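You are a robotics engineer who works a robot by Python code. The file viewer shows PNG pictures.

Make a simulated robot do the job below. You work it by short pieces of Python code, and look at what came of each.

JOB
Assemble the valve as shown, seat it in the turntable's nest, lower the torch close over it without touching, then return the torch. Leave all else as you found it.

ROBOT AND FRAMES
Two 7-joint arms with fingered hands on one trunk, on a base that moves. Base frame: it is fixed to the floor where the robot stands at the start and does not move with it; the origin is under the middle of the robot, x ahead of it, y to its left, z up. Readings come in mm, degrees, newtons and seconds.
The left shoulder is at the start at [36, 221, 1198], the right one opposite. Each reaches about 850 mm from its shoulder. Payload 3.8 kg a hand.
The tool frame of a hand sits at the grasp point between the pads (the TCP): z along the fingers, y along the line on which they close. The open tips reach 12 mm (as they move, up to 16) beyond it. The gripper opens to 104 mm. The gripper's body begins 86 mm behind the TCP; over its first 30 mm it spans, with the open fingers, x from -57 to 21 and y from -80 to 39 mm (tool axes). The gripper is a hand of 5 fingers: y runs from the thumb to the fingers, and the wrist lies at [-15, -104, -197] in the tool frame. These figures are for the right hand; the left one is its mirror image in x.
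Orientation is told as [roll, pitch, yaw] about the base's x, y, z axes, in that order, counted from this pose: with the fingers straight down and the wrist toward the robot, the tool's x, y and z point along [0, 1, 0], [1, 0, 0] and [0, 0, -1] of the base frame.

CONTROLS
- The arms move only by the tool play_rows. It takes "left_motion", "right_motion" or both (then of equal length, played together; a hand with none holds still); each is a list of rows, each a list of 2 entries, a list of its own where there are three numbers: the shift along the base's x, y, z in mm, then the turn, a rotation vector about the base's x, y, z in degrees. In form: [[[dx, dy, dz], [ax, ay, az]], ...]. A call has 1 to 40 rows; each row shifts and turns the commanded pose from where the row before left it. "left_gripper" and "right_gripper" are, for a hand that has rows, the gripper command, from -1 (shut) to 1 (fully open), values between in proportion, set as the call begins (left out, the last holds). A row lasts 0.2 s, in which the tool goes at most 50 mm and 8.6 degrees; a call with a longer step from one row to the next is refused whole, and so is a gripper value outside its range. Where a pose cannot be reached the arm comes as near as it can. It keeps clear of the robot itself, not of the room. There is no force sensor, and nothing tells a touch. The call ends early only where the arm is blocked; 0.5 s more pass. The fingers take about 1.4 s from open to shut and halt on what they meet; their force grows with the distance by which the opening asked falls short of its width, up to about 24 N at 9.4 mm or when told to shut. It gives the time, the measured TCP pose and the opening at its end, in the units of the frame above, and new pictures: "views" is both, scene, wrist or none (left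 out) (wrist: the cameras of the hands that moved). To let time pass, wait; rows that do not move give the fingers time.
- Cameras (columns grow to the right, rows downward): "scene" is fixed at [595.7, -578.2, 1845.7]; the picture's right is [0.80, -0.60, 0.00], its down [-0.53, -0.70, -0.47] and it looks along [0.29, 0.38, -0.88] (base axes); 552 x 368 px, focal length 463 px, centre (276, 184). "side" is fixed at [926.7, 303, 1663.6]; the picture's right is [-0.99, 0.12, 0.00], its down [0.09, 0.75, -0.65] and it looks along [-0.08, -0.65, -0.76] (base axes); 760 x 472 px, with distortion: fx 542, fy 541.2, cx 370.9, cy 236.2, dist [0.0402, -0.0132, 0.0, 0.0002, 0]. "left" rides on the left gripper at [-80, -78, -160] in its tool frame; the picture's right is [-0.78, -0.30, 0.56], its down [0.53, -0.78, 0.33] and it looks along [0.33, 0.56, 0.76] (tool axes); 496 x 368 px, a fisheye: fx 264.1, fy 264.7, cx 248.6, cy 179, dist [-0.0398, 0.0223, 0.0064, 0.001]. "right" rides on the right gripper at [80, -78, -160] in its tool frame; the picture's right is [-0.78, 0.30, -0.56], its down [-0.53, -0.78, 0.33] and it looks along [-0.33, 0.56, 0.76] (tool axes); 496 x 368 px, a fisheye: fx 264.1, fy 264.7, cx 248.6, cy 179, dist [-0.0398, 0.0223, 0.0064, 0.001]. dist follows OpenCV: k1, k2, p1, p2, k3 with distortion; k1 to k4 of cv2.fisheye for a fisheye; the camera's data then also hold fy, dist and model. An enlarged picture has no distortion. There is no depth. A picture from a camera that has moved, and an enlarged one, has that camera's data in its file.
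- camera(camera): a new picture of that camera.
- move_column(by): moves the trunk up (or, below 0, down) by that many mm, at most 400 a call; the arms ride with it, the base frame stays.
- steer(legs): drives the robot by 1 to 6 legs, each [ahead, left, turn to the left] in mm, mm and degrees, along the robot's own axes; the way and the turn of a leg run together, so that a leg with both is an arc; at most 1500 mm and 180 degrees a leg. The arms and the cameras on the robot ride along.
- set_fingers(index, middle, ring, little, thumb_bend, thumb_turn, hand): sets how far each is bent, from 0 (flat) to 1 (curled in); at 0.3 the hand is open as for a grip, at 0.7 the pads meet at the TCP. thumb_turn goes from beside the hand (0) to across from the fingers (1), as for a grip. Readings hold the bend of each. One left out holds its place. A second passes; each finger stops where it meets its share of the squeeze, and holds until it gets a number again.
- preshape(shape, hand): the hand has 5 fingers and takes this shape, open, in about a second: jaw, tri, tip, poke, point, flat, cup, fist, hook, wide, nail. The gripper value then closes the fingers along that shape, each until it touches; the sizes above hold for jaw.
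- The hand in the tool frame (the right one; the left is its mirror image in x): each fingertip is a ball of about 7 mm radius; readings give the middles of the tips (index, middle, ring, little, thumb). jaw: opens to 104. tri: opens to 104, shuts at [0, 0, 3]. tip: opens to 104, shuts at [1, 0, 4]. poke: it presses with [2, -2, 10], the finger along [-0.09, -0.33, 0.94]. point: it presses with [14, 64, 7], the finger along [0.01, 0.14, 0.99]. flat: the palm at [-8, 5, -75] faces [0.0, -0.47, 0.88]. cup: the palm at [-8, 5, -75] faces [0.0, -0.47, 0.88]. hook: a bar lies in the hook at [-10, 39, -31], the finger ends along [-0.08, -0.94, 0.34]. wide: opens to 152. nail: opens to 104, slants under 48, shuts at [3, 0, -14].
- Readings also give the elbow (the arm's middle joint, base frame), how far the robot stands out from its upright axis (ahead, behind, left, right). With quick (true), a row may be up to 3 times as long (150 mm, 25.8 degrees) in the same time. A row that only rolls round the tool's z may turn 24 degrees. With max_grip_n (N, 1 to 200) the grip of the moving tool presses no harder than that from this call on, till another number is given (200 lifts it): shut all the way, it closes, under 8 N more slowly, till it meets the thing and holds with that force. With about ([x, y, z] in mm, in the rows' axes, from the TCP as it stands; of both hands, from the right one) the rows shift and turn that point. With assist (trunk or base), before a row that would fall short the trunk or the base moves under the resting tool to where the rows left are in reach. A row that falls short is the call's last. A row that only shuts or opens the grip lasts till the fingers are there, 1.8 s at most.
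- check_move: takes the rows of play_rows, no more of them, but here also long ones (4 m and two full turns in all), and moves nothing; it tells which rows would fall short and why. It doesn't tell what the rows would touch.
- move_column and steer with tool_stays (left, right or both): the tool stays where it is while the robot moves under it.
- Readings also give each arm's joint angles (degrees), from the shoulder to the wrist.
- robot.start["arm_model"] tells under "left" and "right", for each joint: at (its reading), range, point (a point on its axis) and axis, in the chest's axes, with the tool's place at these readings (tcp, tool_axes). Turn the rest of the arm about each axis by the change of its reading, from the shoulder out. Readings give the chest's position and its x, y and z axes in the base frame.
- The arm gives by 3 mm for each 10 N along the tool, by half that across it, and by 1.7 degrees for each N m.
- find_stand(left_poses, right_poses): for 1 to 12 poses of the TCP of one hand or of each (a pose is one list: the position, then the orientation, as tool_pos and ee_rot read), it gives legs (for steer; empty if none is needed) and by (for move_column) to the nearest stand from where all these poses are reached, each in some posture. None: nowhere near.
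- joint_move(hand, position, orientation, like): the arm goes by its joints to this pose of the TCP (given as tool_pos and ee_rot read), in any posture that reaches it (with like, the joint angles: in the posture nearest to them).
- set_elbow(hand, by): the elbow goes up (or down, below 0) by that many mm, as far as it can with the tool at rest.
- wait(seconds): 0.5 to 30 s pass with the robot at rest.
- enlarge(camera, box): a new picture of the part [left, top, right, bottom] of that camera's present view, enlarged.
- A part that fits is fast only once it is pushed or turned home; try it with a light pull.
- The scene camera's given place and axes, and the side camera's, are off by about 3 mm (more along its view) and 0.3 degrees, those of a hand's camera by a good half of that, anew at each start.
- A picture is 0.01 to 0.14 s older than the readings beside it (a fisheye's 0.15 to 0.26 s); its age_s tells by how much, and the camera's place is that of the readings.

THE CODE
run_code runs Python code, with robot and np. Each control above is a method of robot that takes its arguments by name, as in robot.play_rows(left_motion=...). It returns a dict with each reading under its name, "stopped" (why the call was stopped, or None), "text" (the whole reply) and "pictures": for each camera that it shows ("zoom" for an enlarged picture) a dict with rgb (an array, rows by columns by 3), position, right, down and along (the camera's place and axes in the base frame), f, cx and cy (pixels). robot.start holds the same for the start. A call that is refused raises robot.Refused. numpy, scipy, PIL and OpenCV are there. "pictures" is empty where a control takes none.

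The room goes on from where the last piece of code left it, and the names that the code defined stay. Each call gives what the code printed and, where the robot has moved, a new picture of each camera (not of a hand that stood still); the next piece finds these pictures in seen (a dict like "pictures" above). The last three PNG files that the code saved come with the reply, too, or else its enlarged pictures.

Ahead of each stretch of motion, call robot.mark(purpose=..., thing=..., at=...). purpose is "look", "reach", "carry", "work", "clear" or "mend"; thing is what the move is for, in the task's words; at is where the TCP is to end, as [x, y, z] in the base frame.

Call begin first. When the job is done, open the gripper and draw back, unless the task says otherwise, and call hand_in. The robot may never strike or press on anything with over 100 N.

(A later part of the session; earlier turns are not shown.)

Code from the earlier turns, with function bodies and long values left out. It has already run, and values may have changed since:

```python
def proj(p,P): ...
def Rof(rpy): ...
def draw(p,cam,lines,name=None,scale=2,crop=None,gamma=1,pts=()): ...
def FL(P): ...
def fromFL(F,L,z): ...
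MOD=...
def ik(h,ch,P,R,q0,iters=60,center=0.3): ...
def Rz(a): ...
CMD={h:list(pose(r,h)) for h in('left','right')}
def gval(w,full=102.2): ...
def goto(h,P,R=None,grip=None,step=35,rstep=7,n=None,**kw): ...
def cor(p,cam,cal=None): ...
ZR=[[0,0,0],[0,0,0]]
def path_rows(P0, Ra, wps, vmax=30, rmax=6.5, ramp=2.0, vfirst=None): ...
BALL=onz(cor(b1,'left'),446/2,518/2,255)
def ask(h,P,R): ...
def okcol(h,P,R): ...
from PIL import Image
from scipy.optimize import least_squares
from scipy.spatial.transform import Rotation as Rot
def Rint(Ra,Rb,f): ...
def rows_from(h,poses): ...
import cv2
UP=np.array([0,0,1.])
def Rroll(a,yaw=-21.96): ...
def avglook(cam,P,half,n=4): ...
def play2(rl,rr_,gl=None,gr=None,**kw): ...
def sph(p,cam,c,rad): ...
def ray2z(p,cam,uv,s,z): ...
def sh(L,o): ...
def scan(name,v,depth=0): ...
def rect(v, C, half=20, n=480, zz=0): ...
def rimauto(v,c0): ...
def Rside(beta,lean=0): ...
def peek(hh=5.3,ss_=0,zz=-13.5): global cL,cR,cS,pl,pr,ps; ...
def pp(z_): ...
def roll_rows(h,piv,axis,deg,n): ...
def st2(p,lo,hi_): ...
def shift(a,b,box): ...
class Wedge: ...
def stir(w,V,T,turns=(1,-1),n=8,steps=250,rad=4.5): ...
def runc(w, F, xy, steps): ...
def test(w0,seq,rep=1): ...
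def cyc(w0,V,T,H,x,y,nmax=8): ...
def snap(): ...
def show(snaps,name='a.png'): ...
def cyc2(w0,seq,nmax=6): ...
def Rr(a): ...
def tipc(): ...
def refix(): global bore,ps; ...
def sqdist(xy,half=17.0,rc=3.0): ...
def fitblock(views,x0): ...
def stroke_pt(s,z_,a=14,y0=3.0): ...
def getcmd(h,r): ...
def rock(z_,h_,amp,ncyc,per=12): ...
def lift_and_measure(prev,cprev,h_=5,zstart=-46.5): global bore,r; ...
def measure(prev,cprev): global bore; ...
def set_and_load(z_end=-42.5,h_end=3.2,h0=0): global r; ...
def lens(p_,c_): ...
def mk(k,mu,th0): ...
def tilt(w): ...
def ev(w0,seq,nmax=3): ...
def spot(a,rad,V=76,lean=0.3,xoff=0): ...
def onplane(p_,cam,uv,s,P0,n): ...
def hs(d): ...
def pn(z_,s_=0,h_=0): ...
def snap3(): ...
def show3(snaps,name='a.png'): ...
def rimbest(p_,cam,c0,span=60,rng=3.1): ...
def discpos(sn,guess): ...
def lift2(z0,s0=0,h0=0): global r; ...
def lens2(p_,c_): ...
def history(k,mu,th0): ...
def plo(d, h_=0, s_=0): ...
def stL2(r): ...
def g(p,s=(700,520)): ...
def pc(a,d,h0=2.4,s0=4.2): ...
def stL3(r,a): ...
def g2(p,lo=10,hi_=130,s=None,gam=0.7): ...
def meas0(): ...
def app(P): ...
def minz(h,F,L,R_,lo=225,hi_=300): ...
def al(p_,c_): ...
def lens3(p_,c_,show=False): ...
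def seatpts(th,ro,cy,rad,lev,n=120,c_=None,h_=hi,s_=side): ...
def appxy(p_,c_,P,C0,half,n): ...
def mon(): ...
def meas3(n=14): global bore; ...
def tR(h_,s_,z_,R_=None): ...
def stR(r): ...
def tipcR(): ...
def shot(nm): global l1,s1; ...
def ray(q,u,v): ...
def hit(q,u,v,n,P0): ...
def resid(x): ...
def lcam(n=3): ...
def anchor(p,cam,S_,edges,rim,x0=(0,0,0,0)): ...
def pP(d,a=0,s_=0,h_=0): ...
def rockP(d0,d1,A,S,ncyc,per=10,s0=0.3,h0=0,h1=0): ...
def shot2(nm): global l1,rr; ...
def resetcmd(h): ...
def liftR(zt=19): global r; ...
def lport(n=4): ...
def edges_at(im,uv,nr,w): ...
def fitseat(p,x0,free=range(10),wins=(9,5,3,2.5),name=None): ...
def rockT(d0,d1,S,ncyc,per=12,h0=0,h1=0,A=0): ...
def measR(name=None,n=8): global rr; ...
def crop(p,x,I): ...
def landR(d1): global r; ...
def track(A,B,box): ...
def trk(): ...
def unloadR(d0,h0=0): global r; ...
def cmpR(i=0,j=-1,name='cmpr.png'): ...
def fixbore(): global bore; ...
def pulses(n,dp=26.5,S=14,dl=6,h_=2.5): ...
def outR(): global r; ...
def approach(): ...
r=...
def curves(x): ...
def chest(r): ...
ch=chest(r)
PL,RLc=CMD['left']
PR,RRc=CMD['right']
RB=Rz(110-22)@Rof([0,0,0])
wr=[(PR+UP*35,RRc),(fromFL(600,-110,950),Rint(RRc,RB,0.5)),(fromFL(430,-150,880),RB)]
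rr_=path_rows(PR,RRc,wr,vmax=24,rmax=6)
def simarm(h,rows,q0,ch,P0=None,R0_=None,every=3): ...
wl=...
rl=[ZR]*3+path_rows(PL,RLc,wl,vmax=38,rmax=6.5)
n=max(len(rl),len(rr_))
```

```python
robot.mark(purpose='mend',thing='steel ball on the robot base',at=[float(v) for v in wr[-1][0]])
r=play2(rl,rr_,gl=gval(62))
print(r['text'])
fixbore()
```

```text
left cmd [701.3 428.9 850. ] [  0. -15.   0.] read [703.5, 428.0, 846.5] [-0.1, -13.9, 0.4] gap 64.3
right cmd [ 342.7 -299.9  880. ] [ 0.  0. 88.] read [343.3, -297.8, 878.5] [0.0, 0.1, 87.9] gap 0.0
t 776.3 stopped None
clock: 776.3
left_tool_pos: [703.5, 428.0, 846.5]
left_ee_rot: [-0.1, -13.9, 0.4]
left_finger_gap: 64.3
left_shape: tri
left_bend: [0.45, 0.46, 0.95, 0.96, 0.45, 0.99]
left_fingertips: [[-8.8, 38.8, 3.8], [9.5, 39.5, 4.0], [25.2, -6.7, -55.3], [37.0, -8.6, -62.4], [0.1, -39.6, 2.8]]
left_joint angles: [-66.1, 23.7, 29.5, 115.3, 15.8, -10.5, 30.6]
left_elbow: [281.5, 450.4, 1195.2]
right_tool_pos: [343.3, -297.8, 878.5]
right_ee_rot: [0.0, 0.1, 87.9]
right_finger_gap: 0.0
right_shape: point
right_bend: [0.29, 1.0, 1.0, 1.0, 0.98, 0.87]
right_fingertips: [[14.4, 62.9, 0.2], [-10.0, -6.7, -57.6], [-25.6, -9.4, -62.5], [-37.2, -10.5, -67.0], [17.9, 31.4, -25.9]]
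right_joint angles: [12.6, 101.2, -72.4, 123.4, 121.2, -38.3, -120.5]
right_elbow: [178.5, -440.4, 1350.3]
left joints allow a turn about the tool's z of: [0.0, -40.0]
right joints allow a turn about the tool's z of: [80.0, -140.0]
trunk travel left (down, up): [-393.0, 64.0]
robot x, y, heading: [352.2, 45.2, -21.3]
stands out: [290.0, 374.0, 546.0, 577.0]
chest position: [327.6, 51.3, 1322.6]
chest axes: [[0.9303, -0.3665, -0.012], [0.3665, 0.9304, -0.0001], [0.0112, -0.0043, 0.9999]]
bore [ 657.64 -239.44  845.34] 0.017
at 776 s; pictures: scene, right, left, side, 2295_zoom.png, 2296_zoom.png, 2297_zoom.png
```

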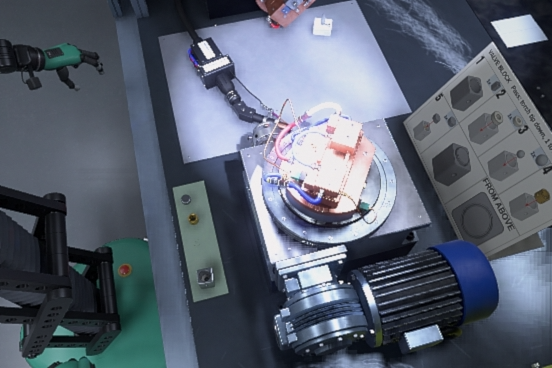

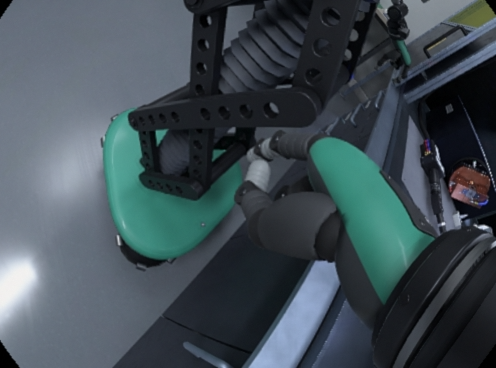

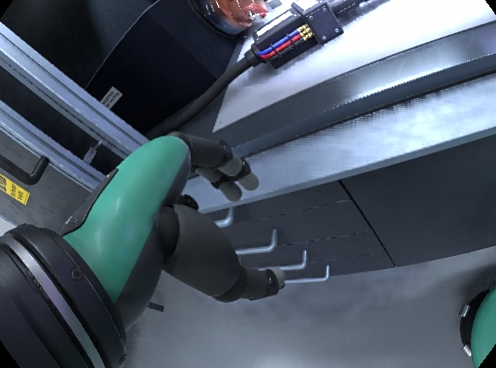

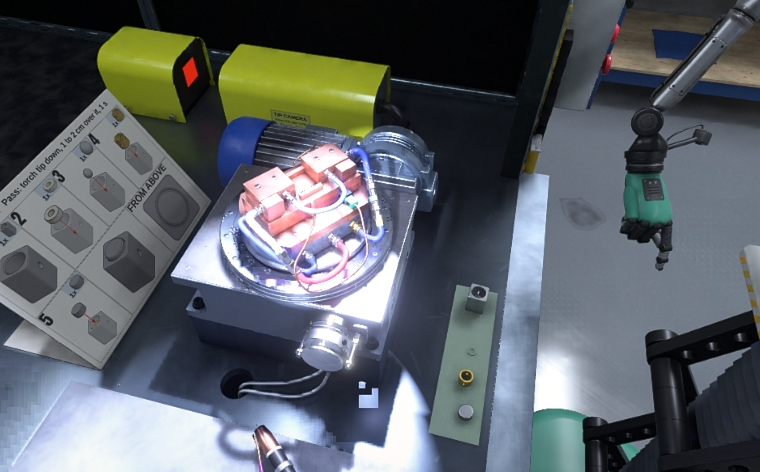

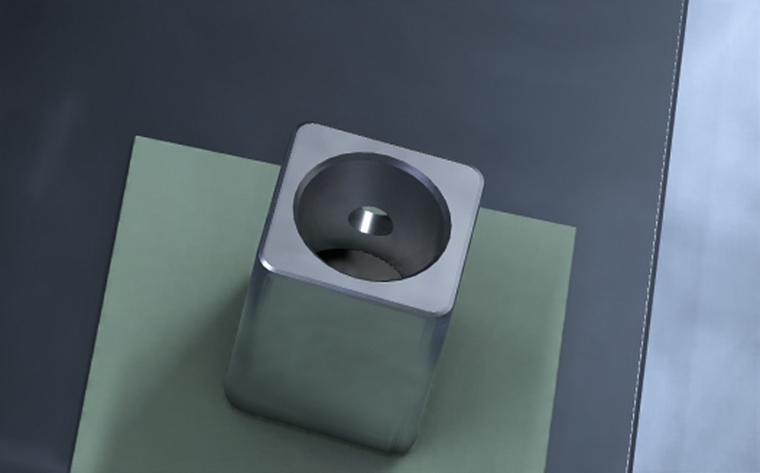

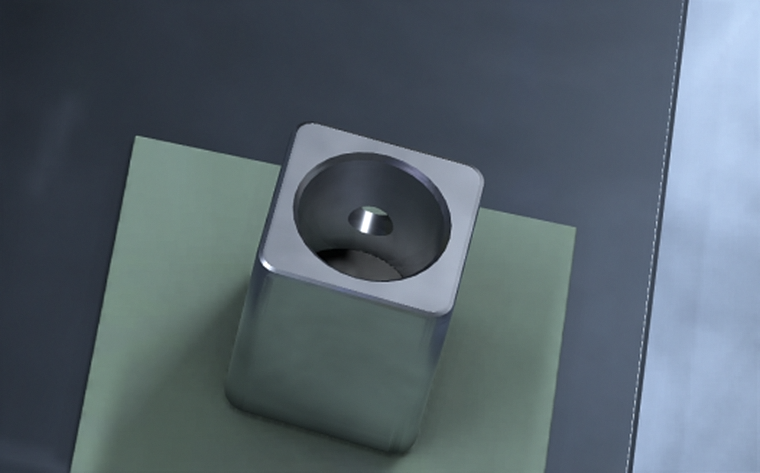

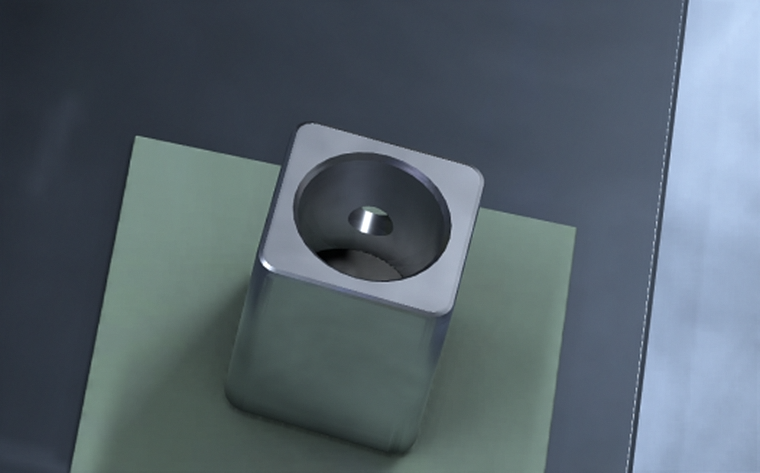

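```python
pb0=avglook('right',BALL,30,4)
draw(pb0,'right',[sph(pb0,'right',BALL,7)],name='b0.png',scale=2)
pb1=avglook('right',BALL+[-40,40,150],130,2)
L1=[np.array([fromFL(F,L,250) for L in np.linspace(-100,400,20)]) for F in(400,450,500,550)]
draw(pb1,'right',L1,name='b1.png',scale=2.4,gamma=0.7)
```

```text
at 776 s; pictures: b0.png, b1.png
```

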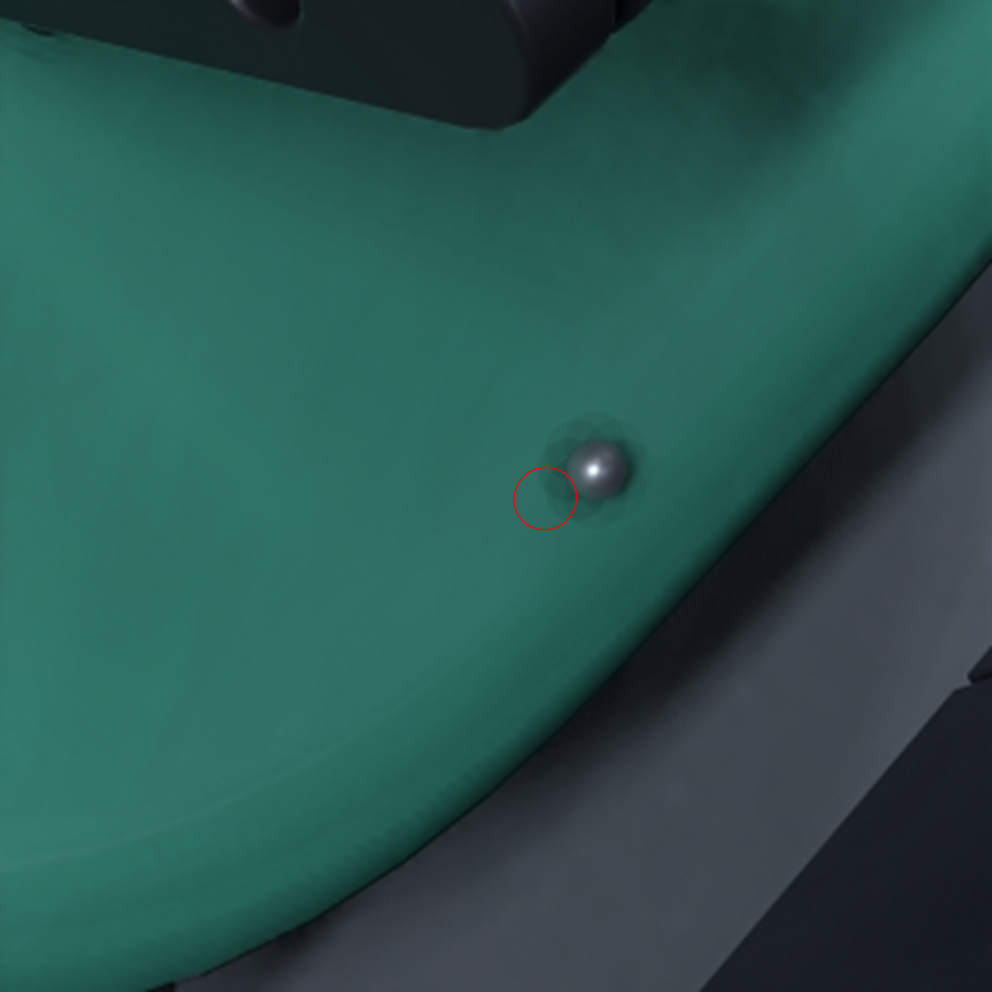

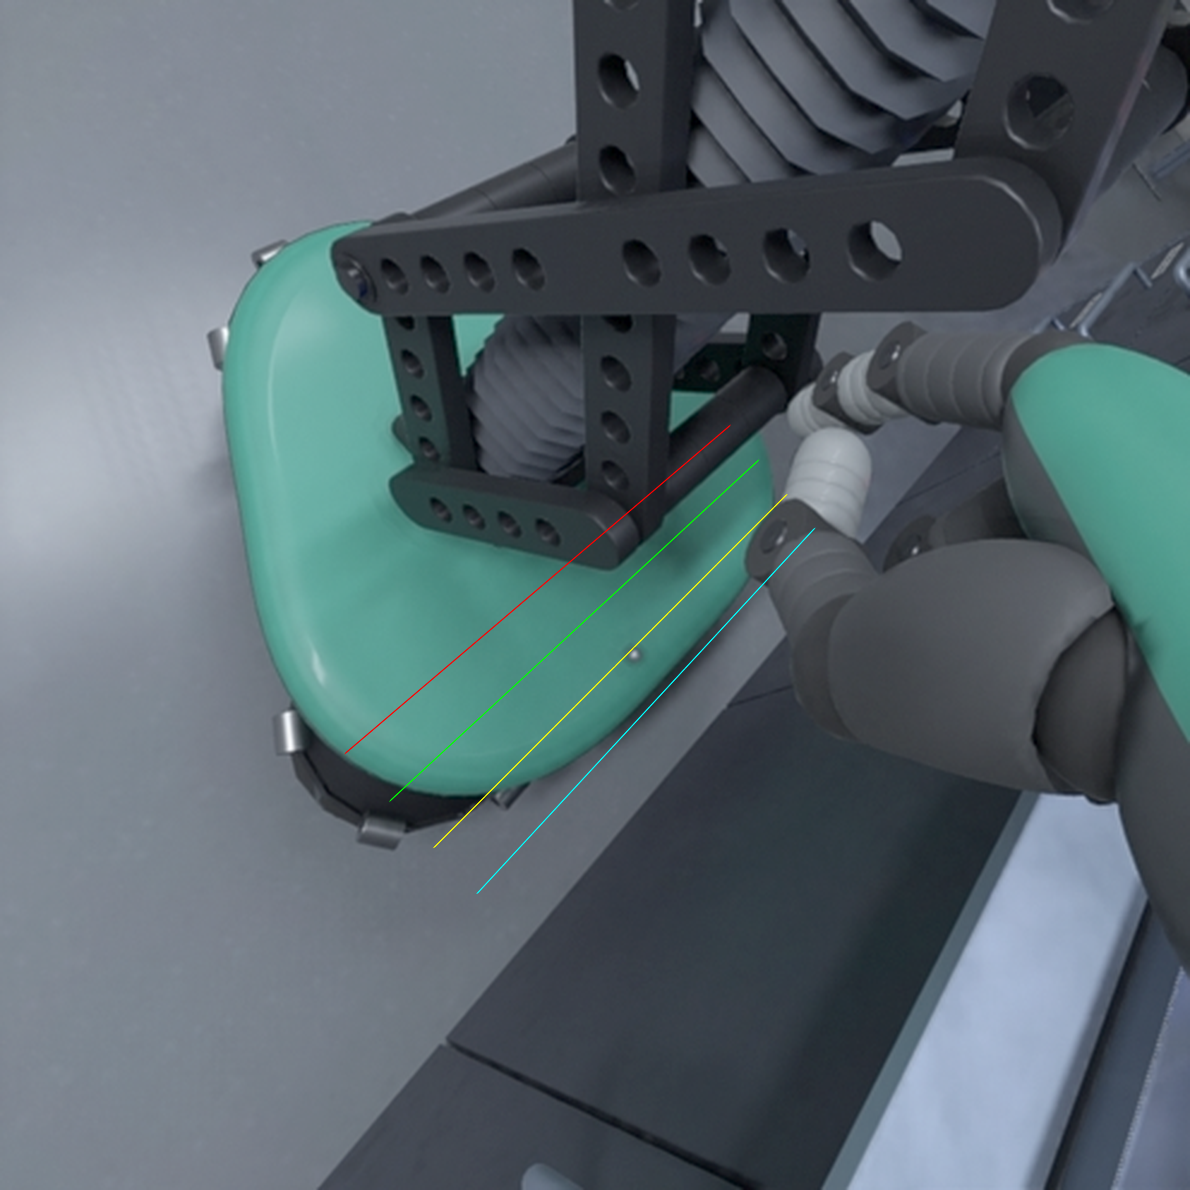

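```python
def ballpx(p,cam,guess,name=None):
    # centre of the ball's outline in an enlarged picture: colourless against the green base
    im=cv2.GaussianBlur(p['rgb'].astype(np.float32),(0,0),0.7); gr=(im[...,1]-im[...,0])/(im.sum(2)+10)
    q=cor(p,cam); u,v=proj(q,guess)[0]; rp=7*q['f']/np.linalg.norm(guess-q['position'])
    H,W=gr.shape; yy,xx=np.mgrid[:H,:W]; near=np.hypot(xx-u,yy-v)<rp*5
    bg=np.median(gr[near]); m=((gr<bg*0.55)&near).astype(np.uint8)
    n,lab,st,cen=cv2.connectedComponentsWithStats(m); k=1+np.argmin([abs(np.sqrt(s[4]/np.pi)-rp)+0.05*np.hypot(*(c-[u,v])) for s,c in zip(st[1:],cen[1:])])
    cnt=max(cv2.findContours((lab==k).astype(np.uint8),cv2.RETR_EXTERNAL,cv2.CHAIN_APPROX_NONE)[0],key=len)[:,0].astype(float)
    s=least_squares(lambda z:np.hypot(cnt[:,0]-z[0],cnt[:,1]-z[1])-z[2],[*cen[k],rp],loss='cauchy',f_scale=0.7).x
    if name:
        I=cv2.resize(p['rgb'],None,fx=2,fy=2,interpolation=cv2.INTER_CUBIC); cv2.circle(I,(int((s[0]*2+.5)*16),int((s[1]*2+.5)*16)),int((s[2]+.5)*2*16),(255,0,0),1,cv2.LINE_AA,4); Image.fromarray(I).save(name)
    o,d=ray(q,s[0]+0.5,s[1]+0.5); return o,d,s[2]+0.5,7*q['f']/(s[2]+0.5)
def meet(rs,w=None):
    A=np.zeros((3,3)); b=np.zeros(3)
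    for i,(o,d,*_) in enumerate(rs):
        M=(np.eye(3)-np.outer(d,d))*(1 if w is None else w[i]); A+=M; b+=M@o
    X=np.linalg.solve(A,b); return X,[round(float(np.linalg.norm(np.cross(X-o,d))),2) for o,d,*_ in rs]
BR=[ballpx(pb0,'right',BALL)]; print(BR[0],FL(BR[0][0]+BR[0][1]*BR[0][3]))
for z in(250,260,270,280): print(z,FL(BR[0][0]+BR[0][1]*(z-BR[0][0][2])/BR[0][1][2]))
tgt=fromFL(445,-120,720)
robot.mark(purpose='mend',thing='steel ball on the robot base',at=[float(v) for v in tgt])
r=robot.preshape(shape='nail',hand='right')
r=goto('right',tgt,RB,grip=-0.27,step=30)
print(r['right_bend'],FL(r['right_elbow']))
pb2=avglook('right',BALL,34,4); BR.append(ballpx(pb2,'right',BALL,'b2.png')); X,e=meet(BR); print(X,FL(X),e,BR[-1][3],np.linalg.norm(X-BR[-1][0]))
```

```text
(array([ 258.39, -371.86, 1038.5 ]), array([ 0.29,  0.35, -0.89]), np.float64(14.36826046714035), np.float64(901.4382798544714)) [507.71 139.93 235.22]
250 [505.34 132.79 250.  ]
260 [503.73 127.95 260.  ]
270 [502.13 123.12 270.  ]
280 [500.52 118.29 280.  ]
t 779.2 stop None | cmd [ 367.84 -277.71  720.  ] [ 0.  0. 88.] | read [ 367.3 -276.2  717.9] [0.2, -0.2, 87.9] gap 37.5
 tips [[2.3, 26.0, -12.8], [-8.7, -3.6, -46.0], [-24.4, -7.5, -54.3], [-36.8, -7.9, -61.4], [2.0, -26.8, -14.6]] q [11.8, 69.8, -76.3, 93.0, 113.1, -37.1, -121.9]
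[0.65, 0.93, 0.95, 0.96, 0.45, 1.0] [ 358.95 -308.34 1198.7 ]
[517.63 -67.53 253.57] [505.33 130.94 253.57] [0.57, 0.57] 758.7509810079617 725.1131787026954
at 779 s; pictures: scene, right, side, b2.png
```

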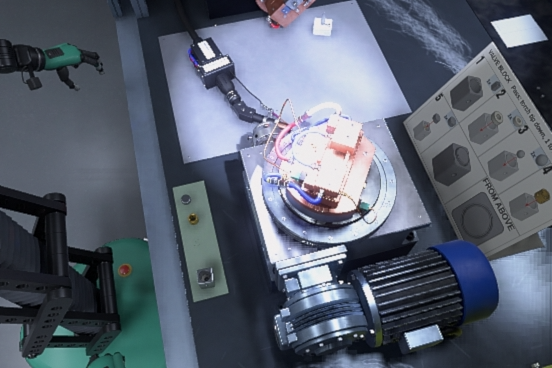

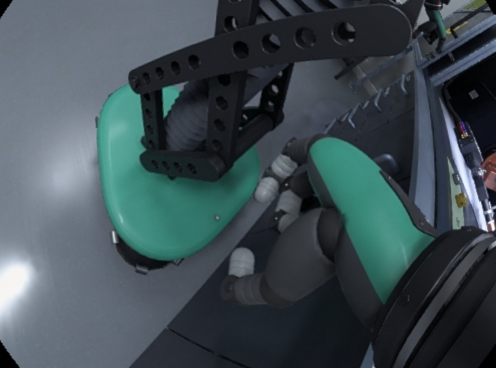

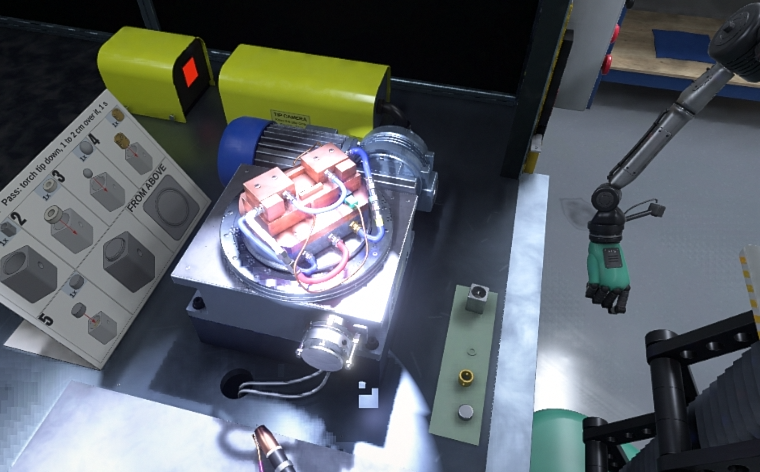

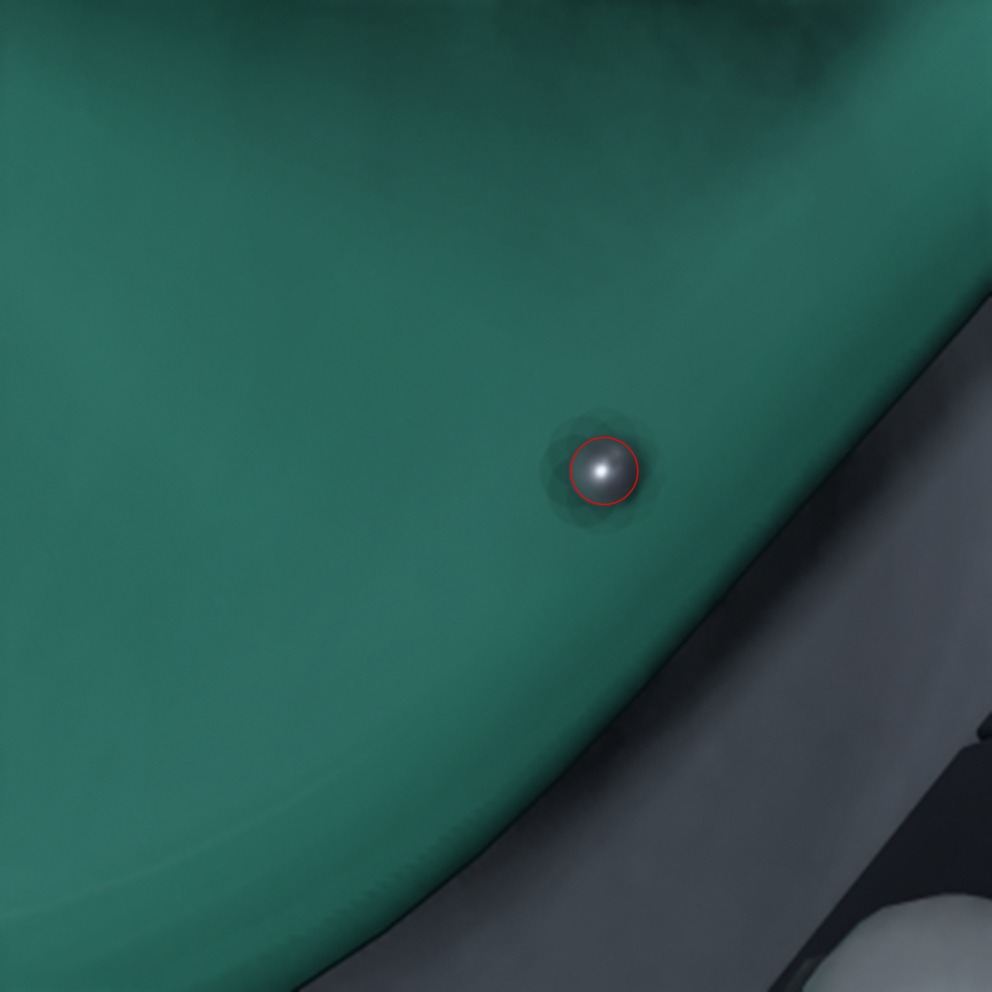

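```python
BALL=X.copy()
for yaw in(95,100,105,110,115,120,130):
    print(yaw,[ (pit,minz('right',505.3,131,Rz(yaw-22)@Rof([0,pit,0]))) for pit in(-8,0,8)])
```

```text
95 [(-8, (268.4, '-250.0')), (0, (267.2, '-250.0')), (8, None)]
100 [(-8, (263.7, '-300.0')), (0, (260.2, '-300.0')), (8, (263.7, '-250.0'))]
105 [(-8, (263.7, '-300.0')), (0, (259.0, '-250.0')), (8, (263.7, '-300.0'))]
110 [(-8, (263.7, '-300.0')), (0, (260.2, '-300.0')), (8, (263.7, '-300.0'))]
115 [(-8, (263.7, '-300.0')), (0, (260.2, '-300.0')), (8, (263.7, '-300.0'))]
120 [(-8, (263.7, '-300.0')), (0, (260.2, '-300.0')), (8, (263.7, '-300.0'))]
130 [(-8, (263.7, '-350.0')), (0, (260.2, '-300.0')), (8, (263.7, '-300.0'))]
at 779 s; pictures: scene, side
```

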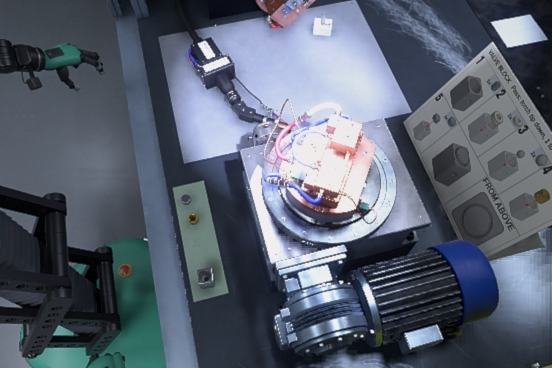

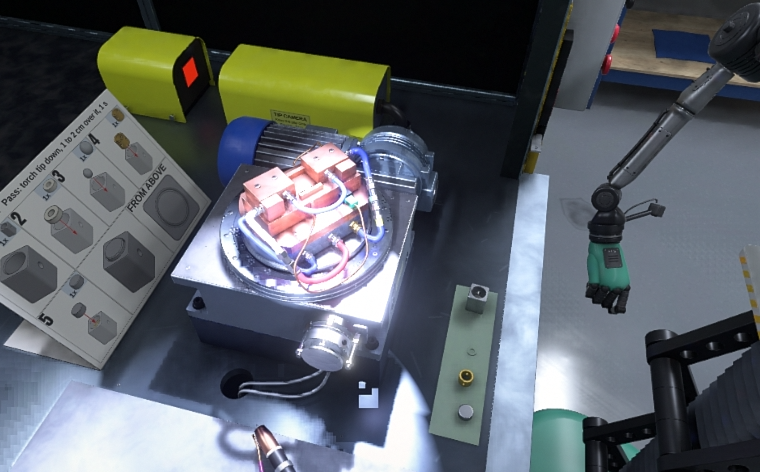

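```python
robot.mark(purpose='mend',thing='steel ball on the robot base',at=[float(v) for v in CMD['right'][0]-UP*300])
r=robot.move_column(by=-200); print(r['text'])
resetcmd('left'); resetcmd('right')
ch=chest(r); print(FL(ch[0]),FL(r['right_elbow']),FL(r['left_elbow']),FL(CMD['left'][0]),FL(CMD['right'][0]))
pb3=avglook('right',BALL,40,4); BR.append(ballpx(pb3,'right',BALL,'b3.png')); X,e=meet(BR); print(X,FL(X),e,BR[-1][3],np.linalg.norm(X-BR[-1][0]))
```

```text
clock: 782.2
left_tool_pos: [703.6, 429.2, 648.4]
left_ee_rot: [0.0, -13.9, 0.4]
left_finger_gap: 64.3
left_shape: tri
left_bend: [0.45, 0.46, 0.95, 0.96, 0.45, 0.99]
left_fingertips: [[-8.8, 38.8, 3.8], [9.5, 39.5, 4.0], [25.2, -6.7, -55.3], [37.0, -8.6, -62.4], [0.1, -39.6, 2.8]]
left_joint angles: [-65.1, 20.6, 31.9, 117.3, 23.8, -4.1, 23.4]
left_elbow: [298.7, 428.9, 1021.3]
right_tool_pos: [367.3, -277.1, 520.4]
right_ee_rot: [0.2, -0.2, 88.0]
right_finger_gap: 37.8
right_shape: nail
right_bend: [0.65, 0.93, 0.95, 0.96, 0.44, 1.0]
right_fingertips: [[2.3, 26.0, -12.8], [-8.7, -3.6, -46.0], [-24.4, -7.5, -54.3], [-36.8, -7.9, -61.4], [2.0, -26.8, -14.6]]
right_joint angles: [-10.6, 70.0, -45.0, 99.3, 102.0, -39.0, -119.6]
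right_elbow: [209.5, -423.5, 995.3]
trunk travel left (down, up): [-193.0, 264.0]
robot x, y, heading: [352.2, 45.3, -21.3]
stands out: [290.0, 374.0, 546.0, 559.0]
chest position: [372.1, 36.2, 1121.2]
chest axes: [[0.9157, -0.3608, -0.1769], [0.3665, 0.9304, -0.0001], [0.1646, -0.0648, 0.9842]]
[ 331.57  172.72 1121.2 ] [ 352.67 -314.43  995.3 ] [ 116.64  509.48 1021.3 ] [492.05 661.18 648.4 ] [ 444.27 -119.64  520.4 ]
[ 342.4  -301.77  720.26] [ 430.4  -151.83  720.26] [51.82, 20.67, 71.33] 0.024195535860834554 87.3719629044318
at 782 s; pictures: scene, right, left, side, b3.png
```

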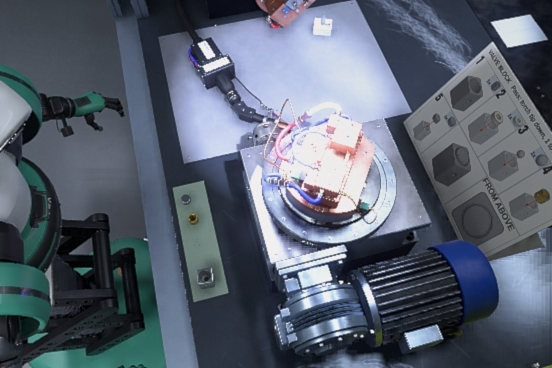

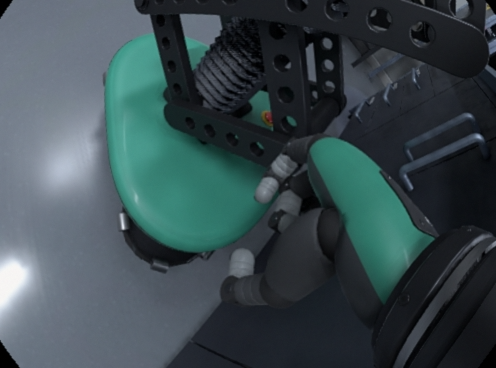

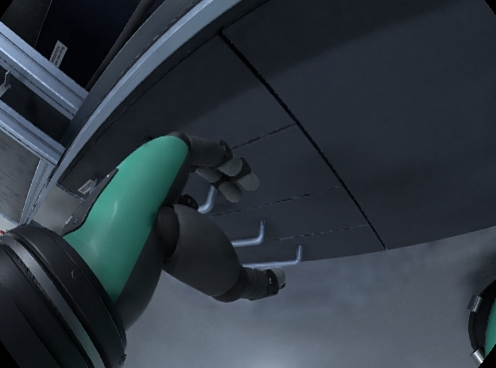

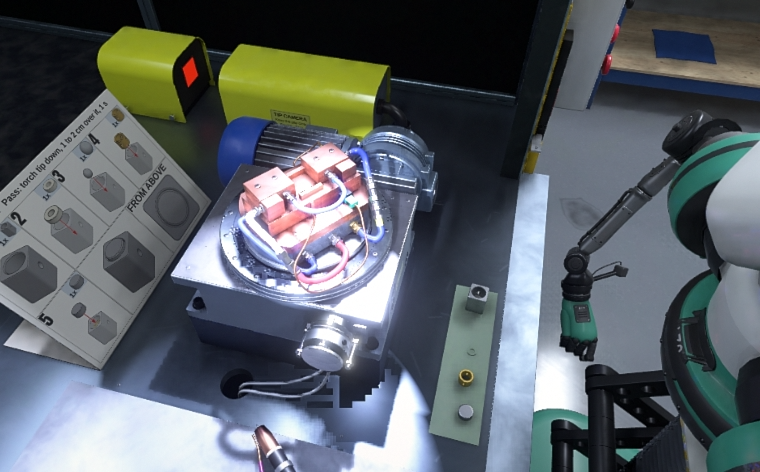

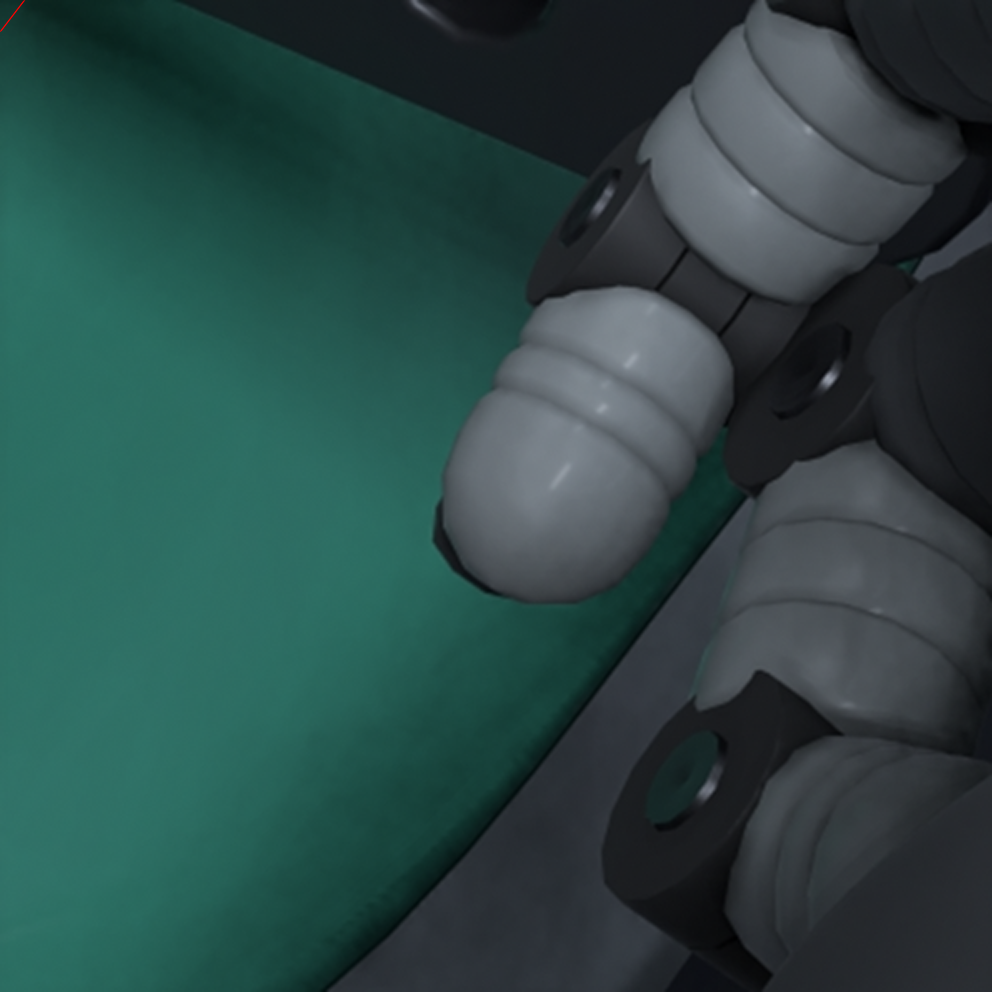

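```python
BR.pop()
for yaw in(100,105,110,115,120,130):
    R_=Rz(yaw-22)@Rof([0,0,0])
    print(yaw,minz('right',505.3,131,R_),[okcol('right',fromFL(505.3,131,z),R_) for z in(261,280,300,330,360)])
print(ask('right',fromFL(505.3,131,261),RB))
sc=robot.camera(camera='scene')['pictures']['scene']; sd=robot.camera(camera='side')['pictures']['side']
z1=robot.enlarge(camera='scene',box=[0,188,270,368])['pictures']['zoom']; Image.fromarray(g2(z1,0,200,2.5)).save('k1.png')
z2=robot.enlarge(camera='side',box=[480,298,760,472])['pictures']['zoom']; Image.fromarray(g2(z2,0,200,2)).save('k2.png')
```

```text
100 (260.2, '-100.0') ['-100.0', '-100.0', '-50.0', 'ok', 'ok']
105 (260.2, '-150.0') ['-100.0', '-100.0', '-100.0', 'ok', 'ok']
110 (260.2, '-100.0') ['-100.0', '-100.0', '-100.0', 'ok', 'ok']
115 (260.2, '-100.0') ['-100.0', '-100.0', '-100.0', 'ok', 'ok']
120 (260.2, '-100.0') ['-100.0', '-100.0', '-100.0', '-', 'ok']
130 (260.2, '-150.0') ['-100.0', '-100.0', '-100.0', '-', '-']
right hand would fall short: row 1 (row 1: the arm would meet the robot's body; short by 272.0 mm and 0.0 degrees; the last pose is in reach with the trunk moved by -100.0 mm; with assist the robot looks for a place from which the rows are in reach)
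at 782 s; pictures: scene, side, k1.png, k2.png
```

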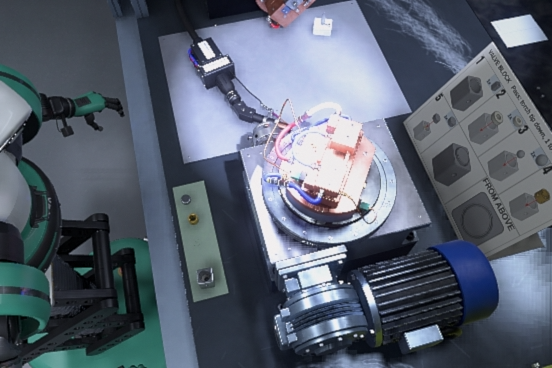

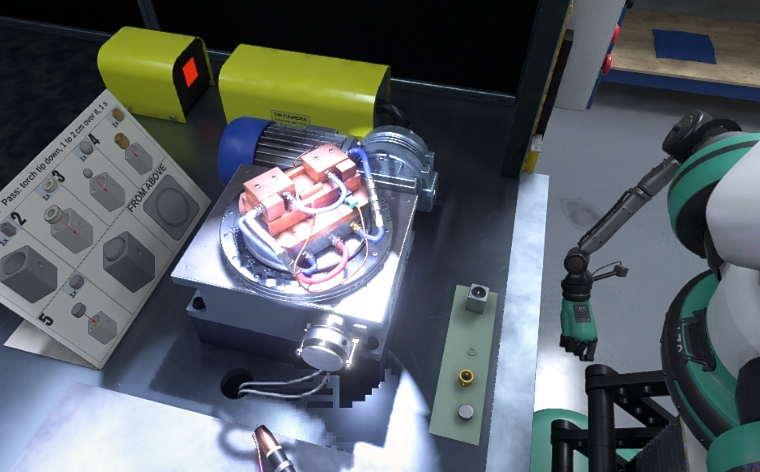

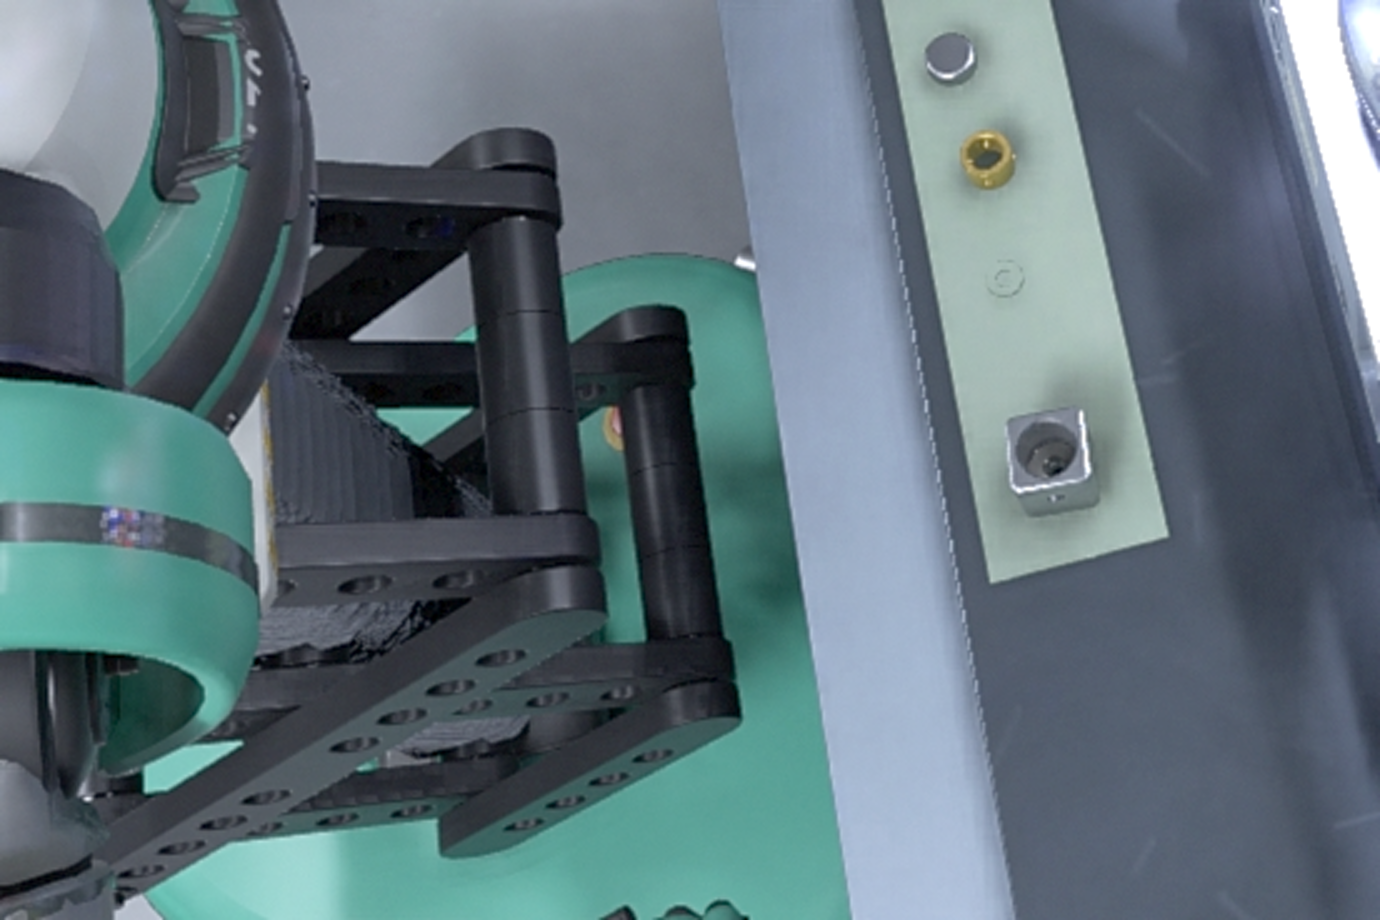

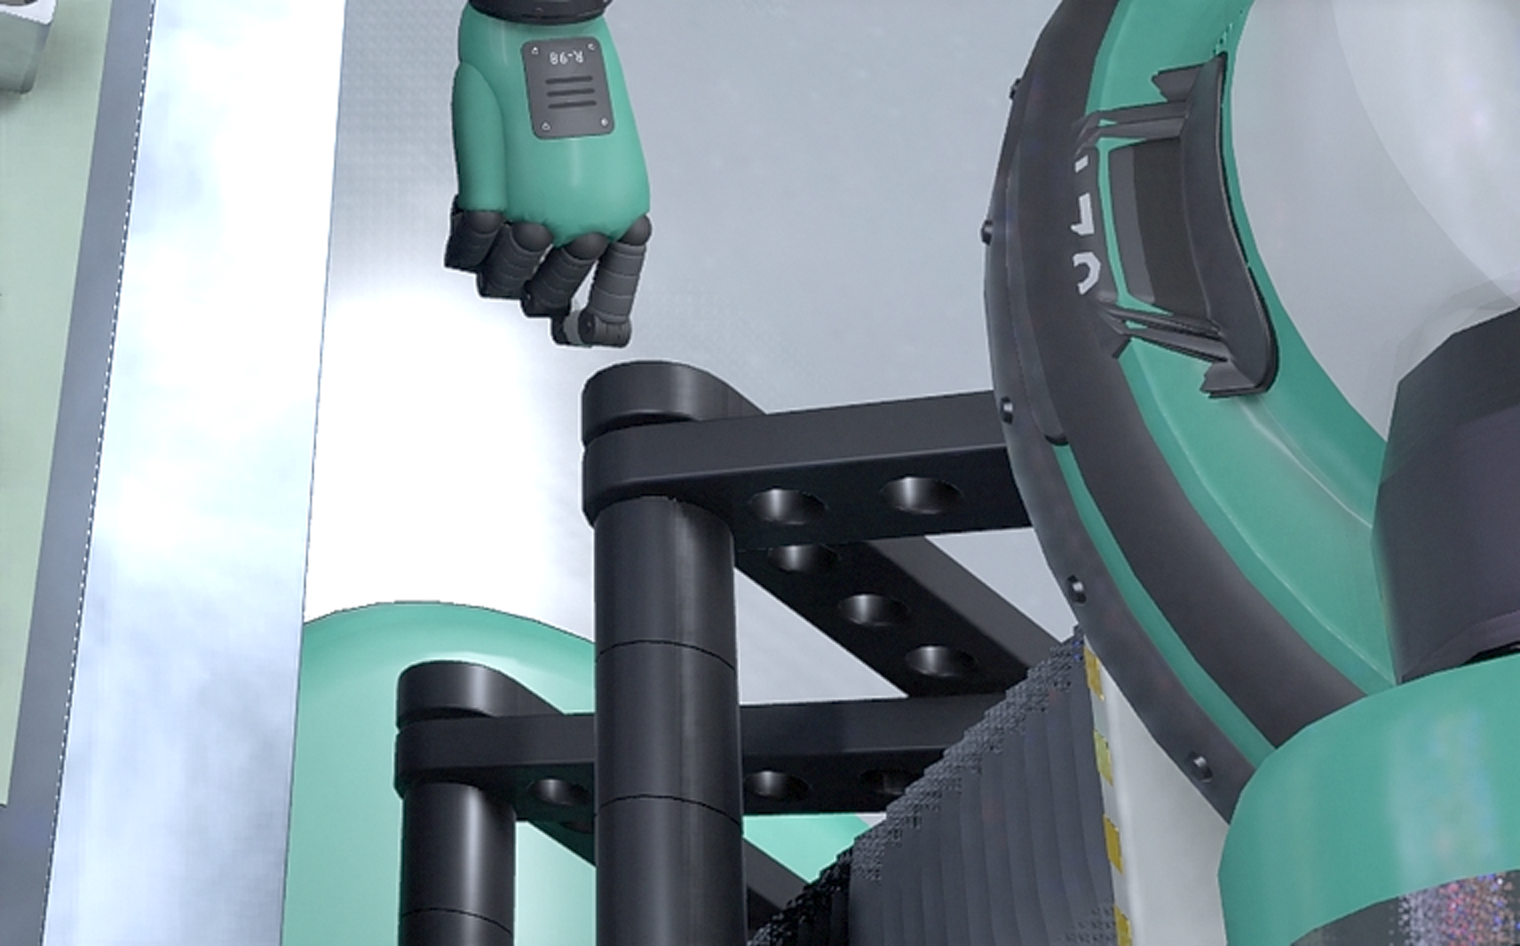

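```python
r=robot.move_column(by=-100); print(r['stopped'],r['stands out'],r['trunk travel left (down, up)'],r['right_joint angles'])
resetcmd('left'); resetcmd('right')
ch=chest(r); print(FL(ch[0]),FL(r['right_elbow']),FL(r['left_elbow']),FL(CMD['left'][0]),FL(CMD['right'][0]),r['right_ee_rot'])
pb3=avglook('right',BALL,40,4); Image.fromarray(g2(pb3,0,200,1.5)).save('b3.png')
for yaw in(105,110,115,120):
    R_=Rz(yaw-22)@Rof([0,0,0])
    rows=path_rows(*CMD['right'],[(fromFL(505,-20,350),R_),(fromFL(508,90,310),R_),(fromFL(505.3,131,290),R_),(fromFL(505.3,131,261),R_)],vmax=25)
    print(yaw,len(rows),robot.check_move(right_motion=rows)['text'].split('\n')[0])
simarm('right',rows,r['right_joint angles'],ch)
```

```text
None [313.0, 374.0, 546.0, 566.0] [-93.0, 364.0] [-25.3, 70.8, -25.0, 106.4, 98.5, -37.1, -120.7]
[ 377.78  173.35 1007.4 ] [ 361.54 -319.58  897.1 ] [143.68 501.52 950.  ] [492.16 660.9  549.8 ] [ 443.99 -118.67  421.  ] [-0.4, -0.4, 88.0]
105 16 right hand would fall short: row 6, 7, 8, 9, 10, 11, 12, 13, 14 (row 6: the arm would meet the robot's body; short by 22.0 mm and 1.0 degrees; another posture of the arm reaches the last pose; with assist the robot looks for a place from which the rows are in reach)
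110 16 right hand would fall short: row 6, 7, 8, 9, 10, 11, 12, 13, 14 (row 6: the arm would meet the robot's body; short by 22.0 mm and 0.0 degrees; another posture of the arm reaches the last pose; with assist the robot looks for a place from which the rows are in reach)
115 16 right hand would fall short: row 6, 7, 8, 9, 10, 11, 12, 13, 14 (row 6: the arm would meet the robot's body; short by 22.0 mm and 1.0 degrees; another posture of the arm reaches the last pose; with assist the robot looks for a place from which the rows are in reach)
120 16 right hand would fall short: row 6, 7, 8, 9, 10, 11, 12, 13, 14 (row 6: the arm would meet the robot's body; short by 22.0 mm and 2.0 degrees; another posture of the arm reaches the last pose; with assist the robot looks for a place from which the rows are in reach)
0 [ 448. -115.  417.] elbow [ 362. -317.  894.] wrist [ 498. -209.  614.] err 0.0 marg 38 [ -24.   70.  -26.  106.   97.  -38. -120.]
3 [483. -70. 381.] elbow [ 363. -282.  827.] wrist [ 541. -159.  578.] err 0.0 marg 45 [  -7.   57.  -35.   99.   82.  -48. -113.]
6 [506. -16. 348.] elbow [ 382. -240.  776.] wrist [571. -99. 545.] err 0.0 marg 53 [   4.   45.  -42.   91.   73.  -54. -110.]
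9 [510.  49. 325.] elbow [ 393. -197.  743.] wrist [575. -34. 522.] err 0.0 marg 58 [   9.   35.  -47.   85.   65.  -53. -105.]
12 [506. 121. 299.] elbow [ 405. -142.  717.] wrist [571.  38. 496.] err 0.0 marg 46 [  13.   23.  -52.   75.   59.  -51. -102.]
15 [505. 131. 261.] elbow [ 421. -107.  707.] wrist [570.  48. 458.] err 0.0 marg 39 [  17.   16.  -53.   60.   62.  -47. -110.]
at 784 s; pictures: scene, right, left, side, b3.png
```

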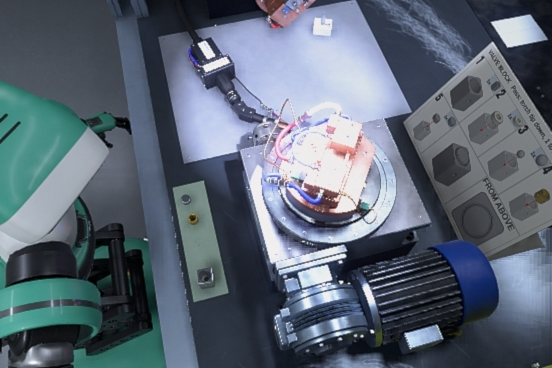

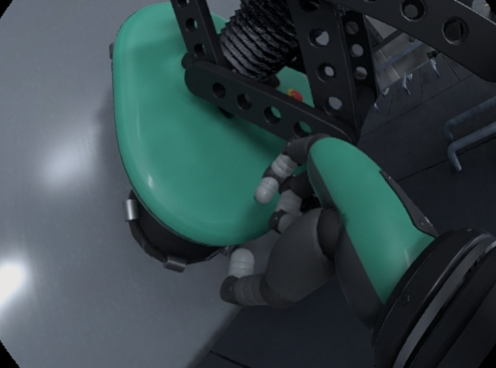

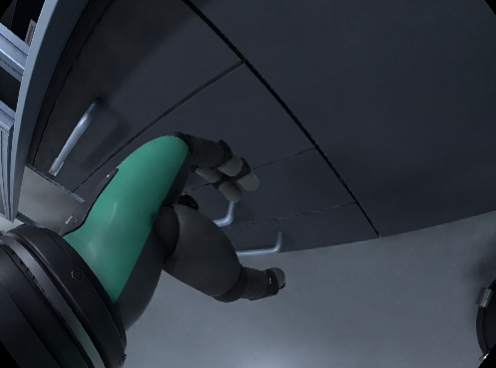

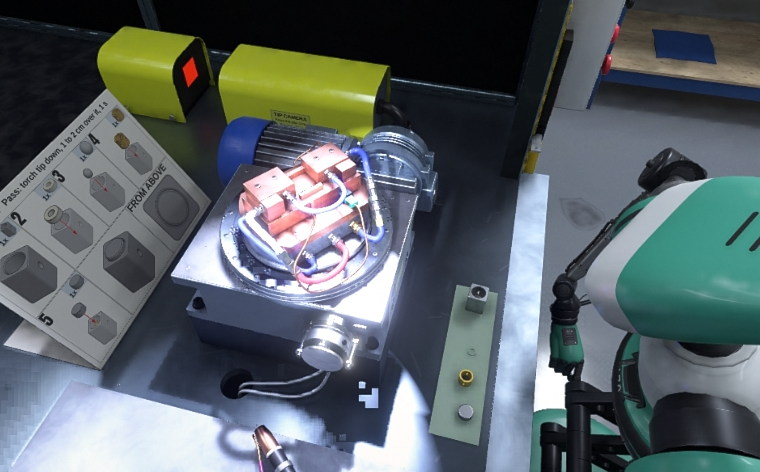

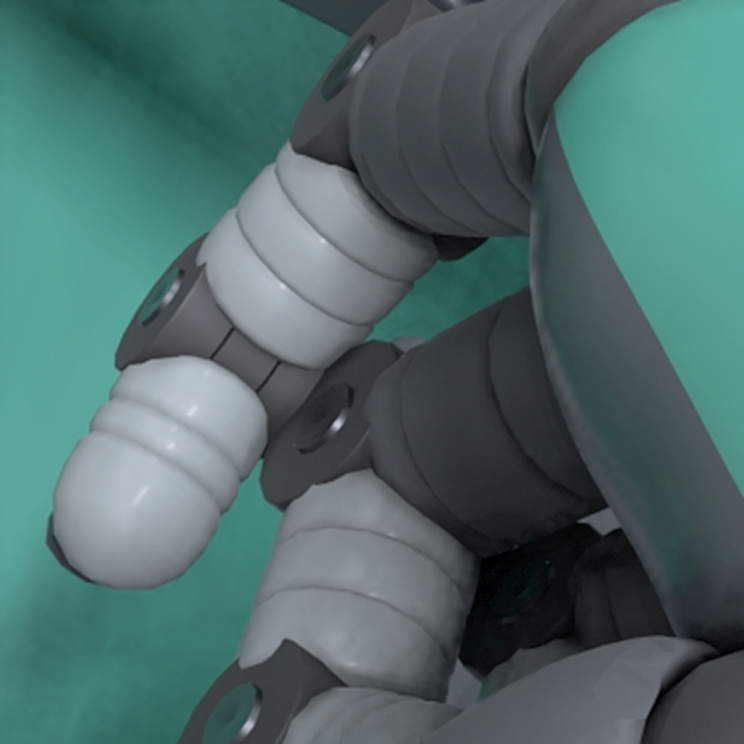

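```python
def free(P,R_,via_=None):
    wp=[(fromFL(490,-110,300),R_)]+([] if via_ is None else via_)+[(P,R_)]
    t=robot.check_move(right_motion=rows_from('right',wp))['text'].split('\n')[0]
    return 'every row' in t
for yaw,F in((110,505),(120,505),(110,525)):
    R_=Rz(yaw-22)@Rof([0,0,0]); print('yaw',yaw,'F',F)
    for z in(340,320,305,290,278,268,261):
        print(z,''.join('o' if free(fromFL(F,L,z),R_,[(fromFL(F,-60,z),R_)]) else '-' for L in(-40,-10,20,50,70,90,110,131,145,160)))
```

```text
yaw 110 F 505
340 oo--------
320 oo--------
305 ooo-------
290 oooooooooo
278 oooooooooo
268 oooooooooo
261 ----------
yaw 120 F 505
340 ----------
320 o---------
305 ooo-------
290 oooooooooo
278 oooooooooo
268 oooooooooo
261 ----------
yaw 110 F 525
340 oo--------
320 ooo--o-o-o
305 oooooooooo
290 oooooooooo
278 oooooooooo
268 oooooooooo
261 ----------
at 784 s; pictures: scene, side
```

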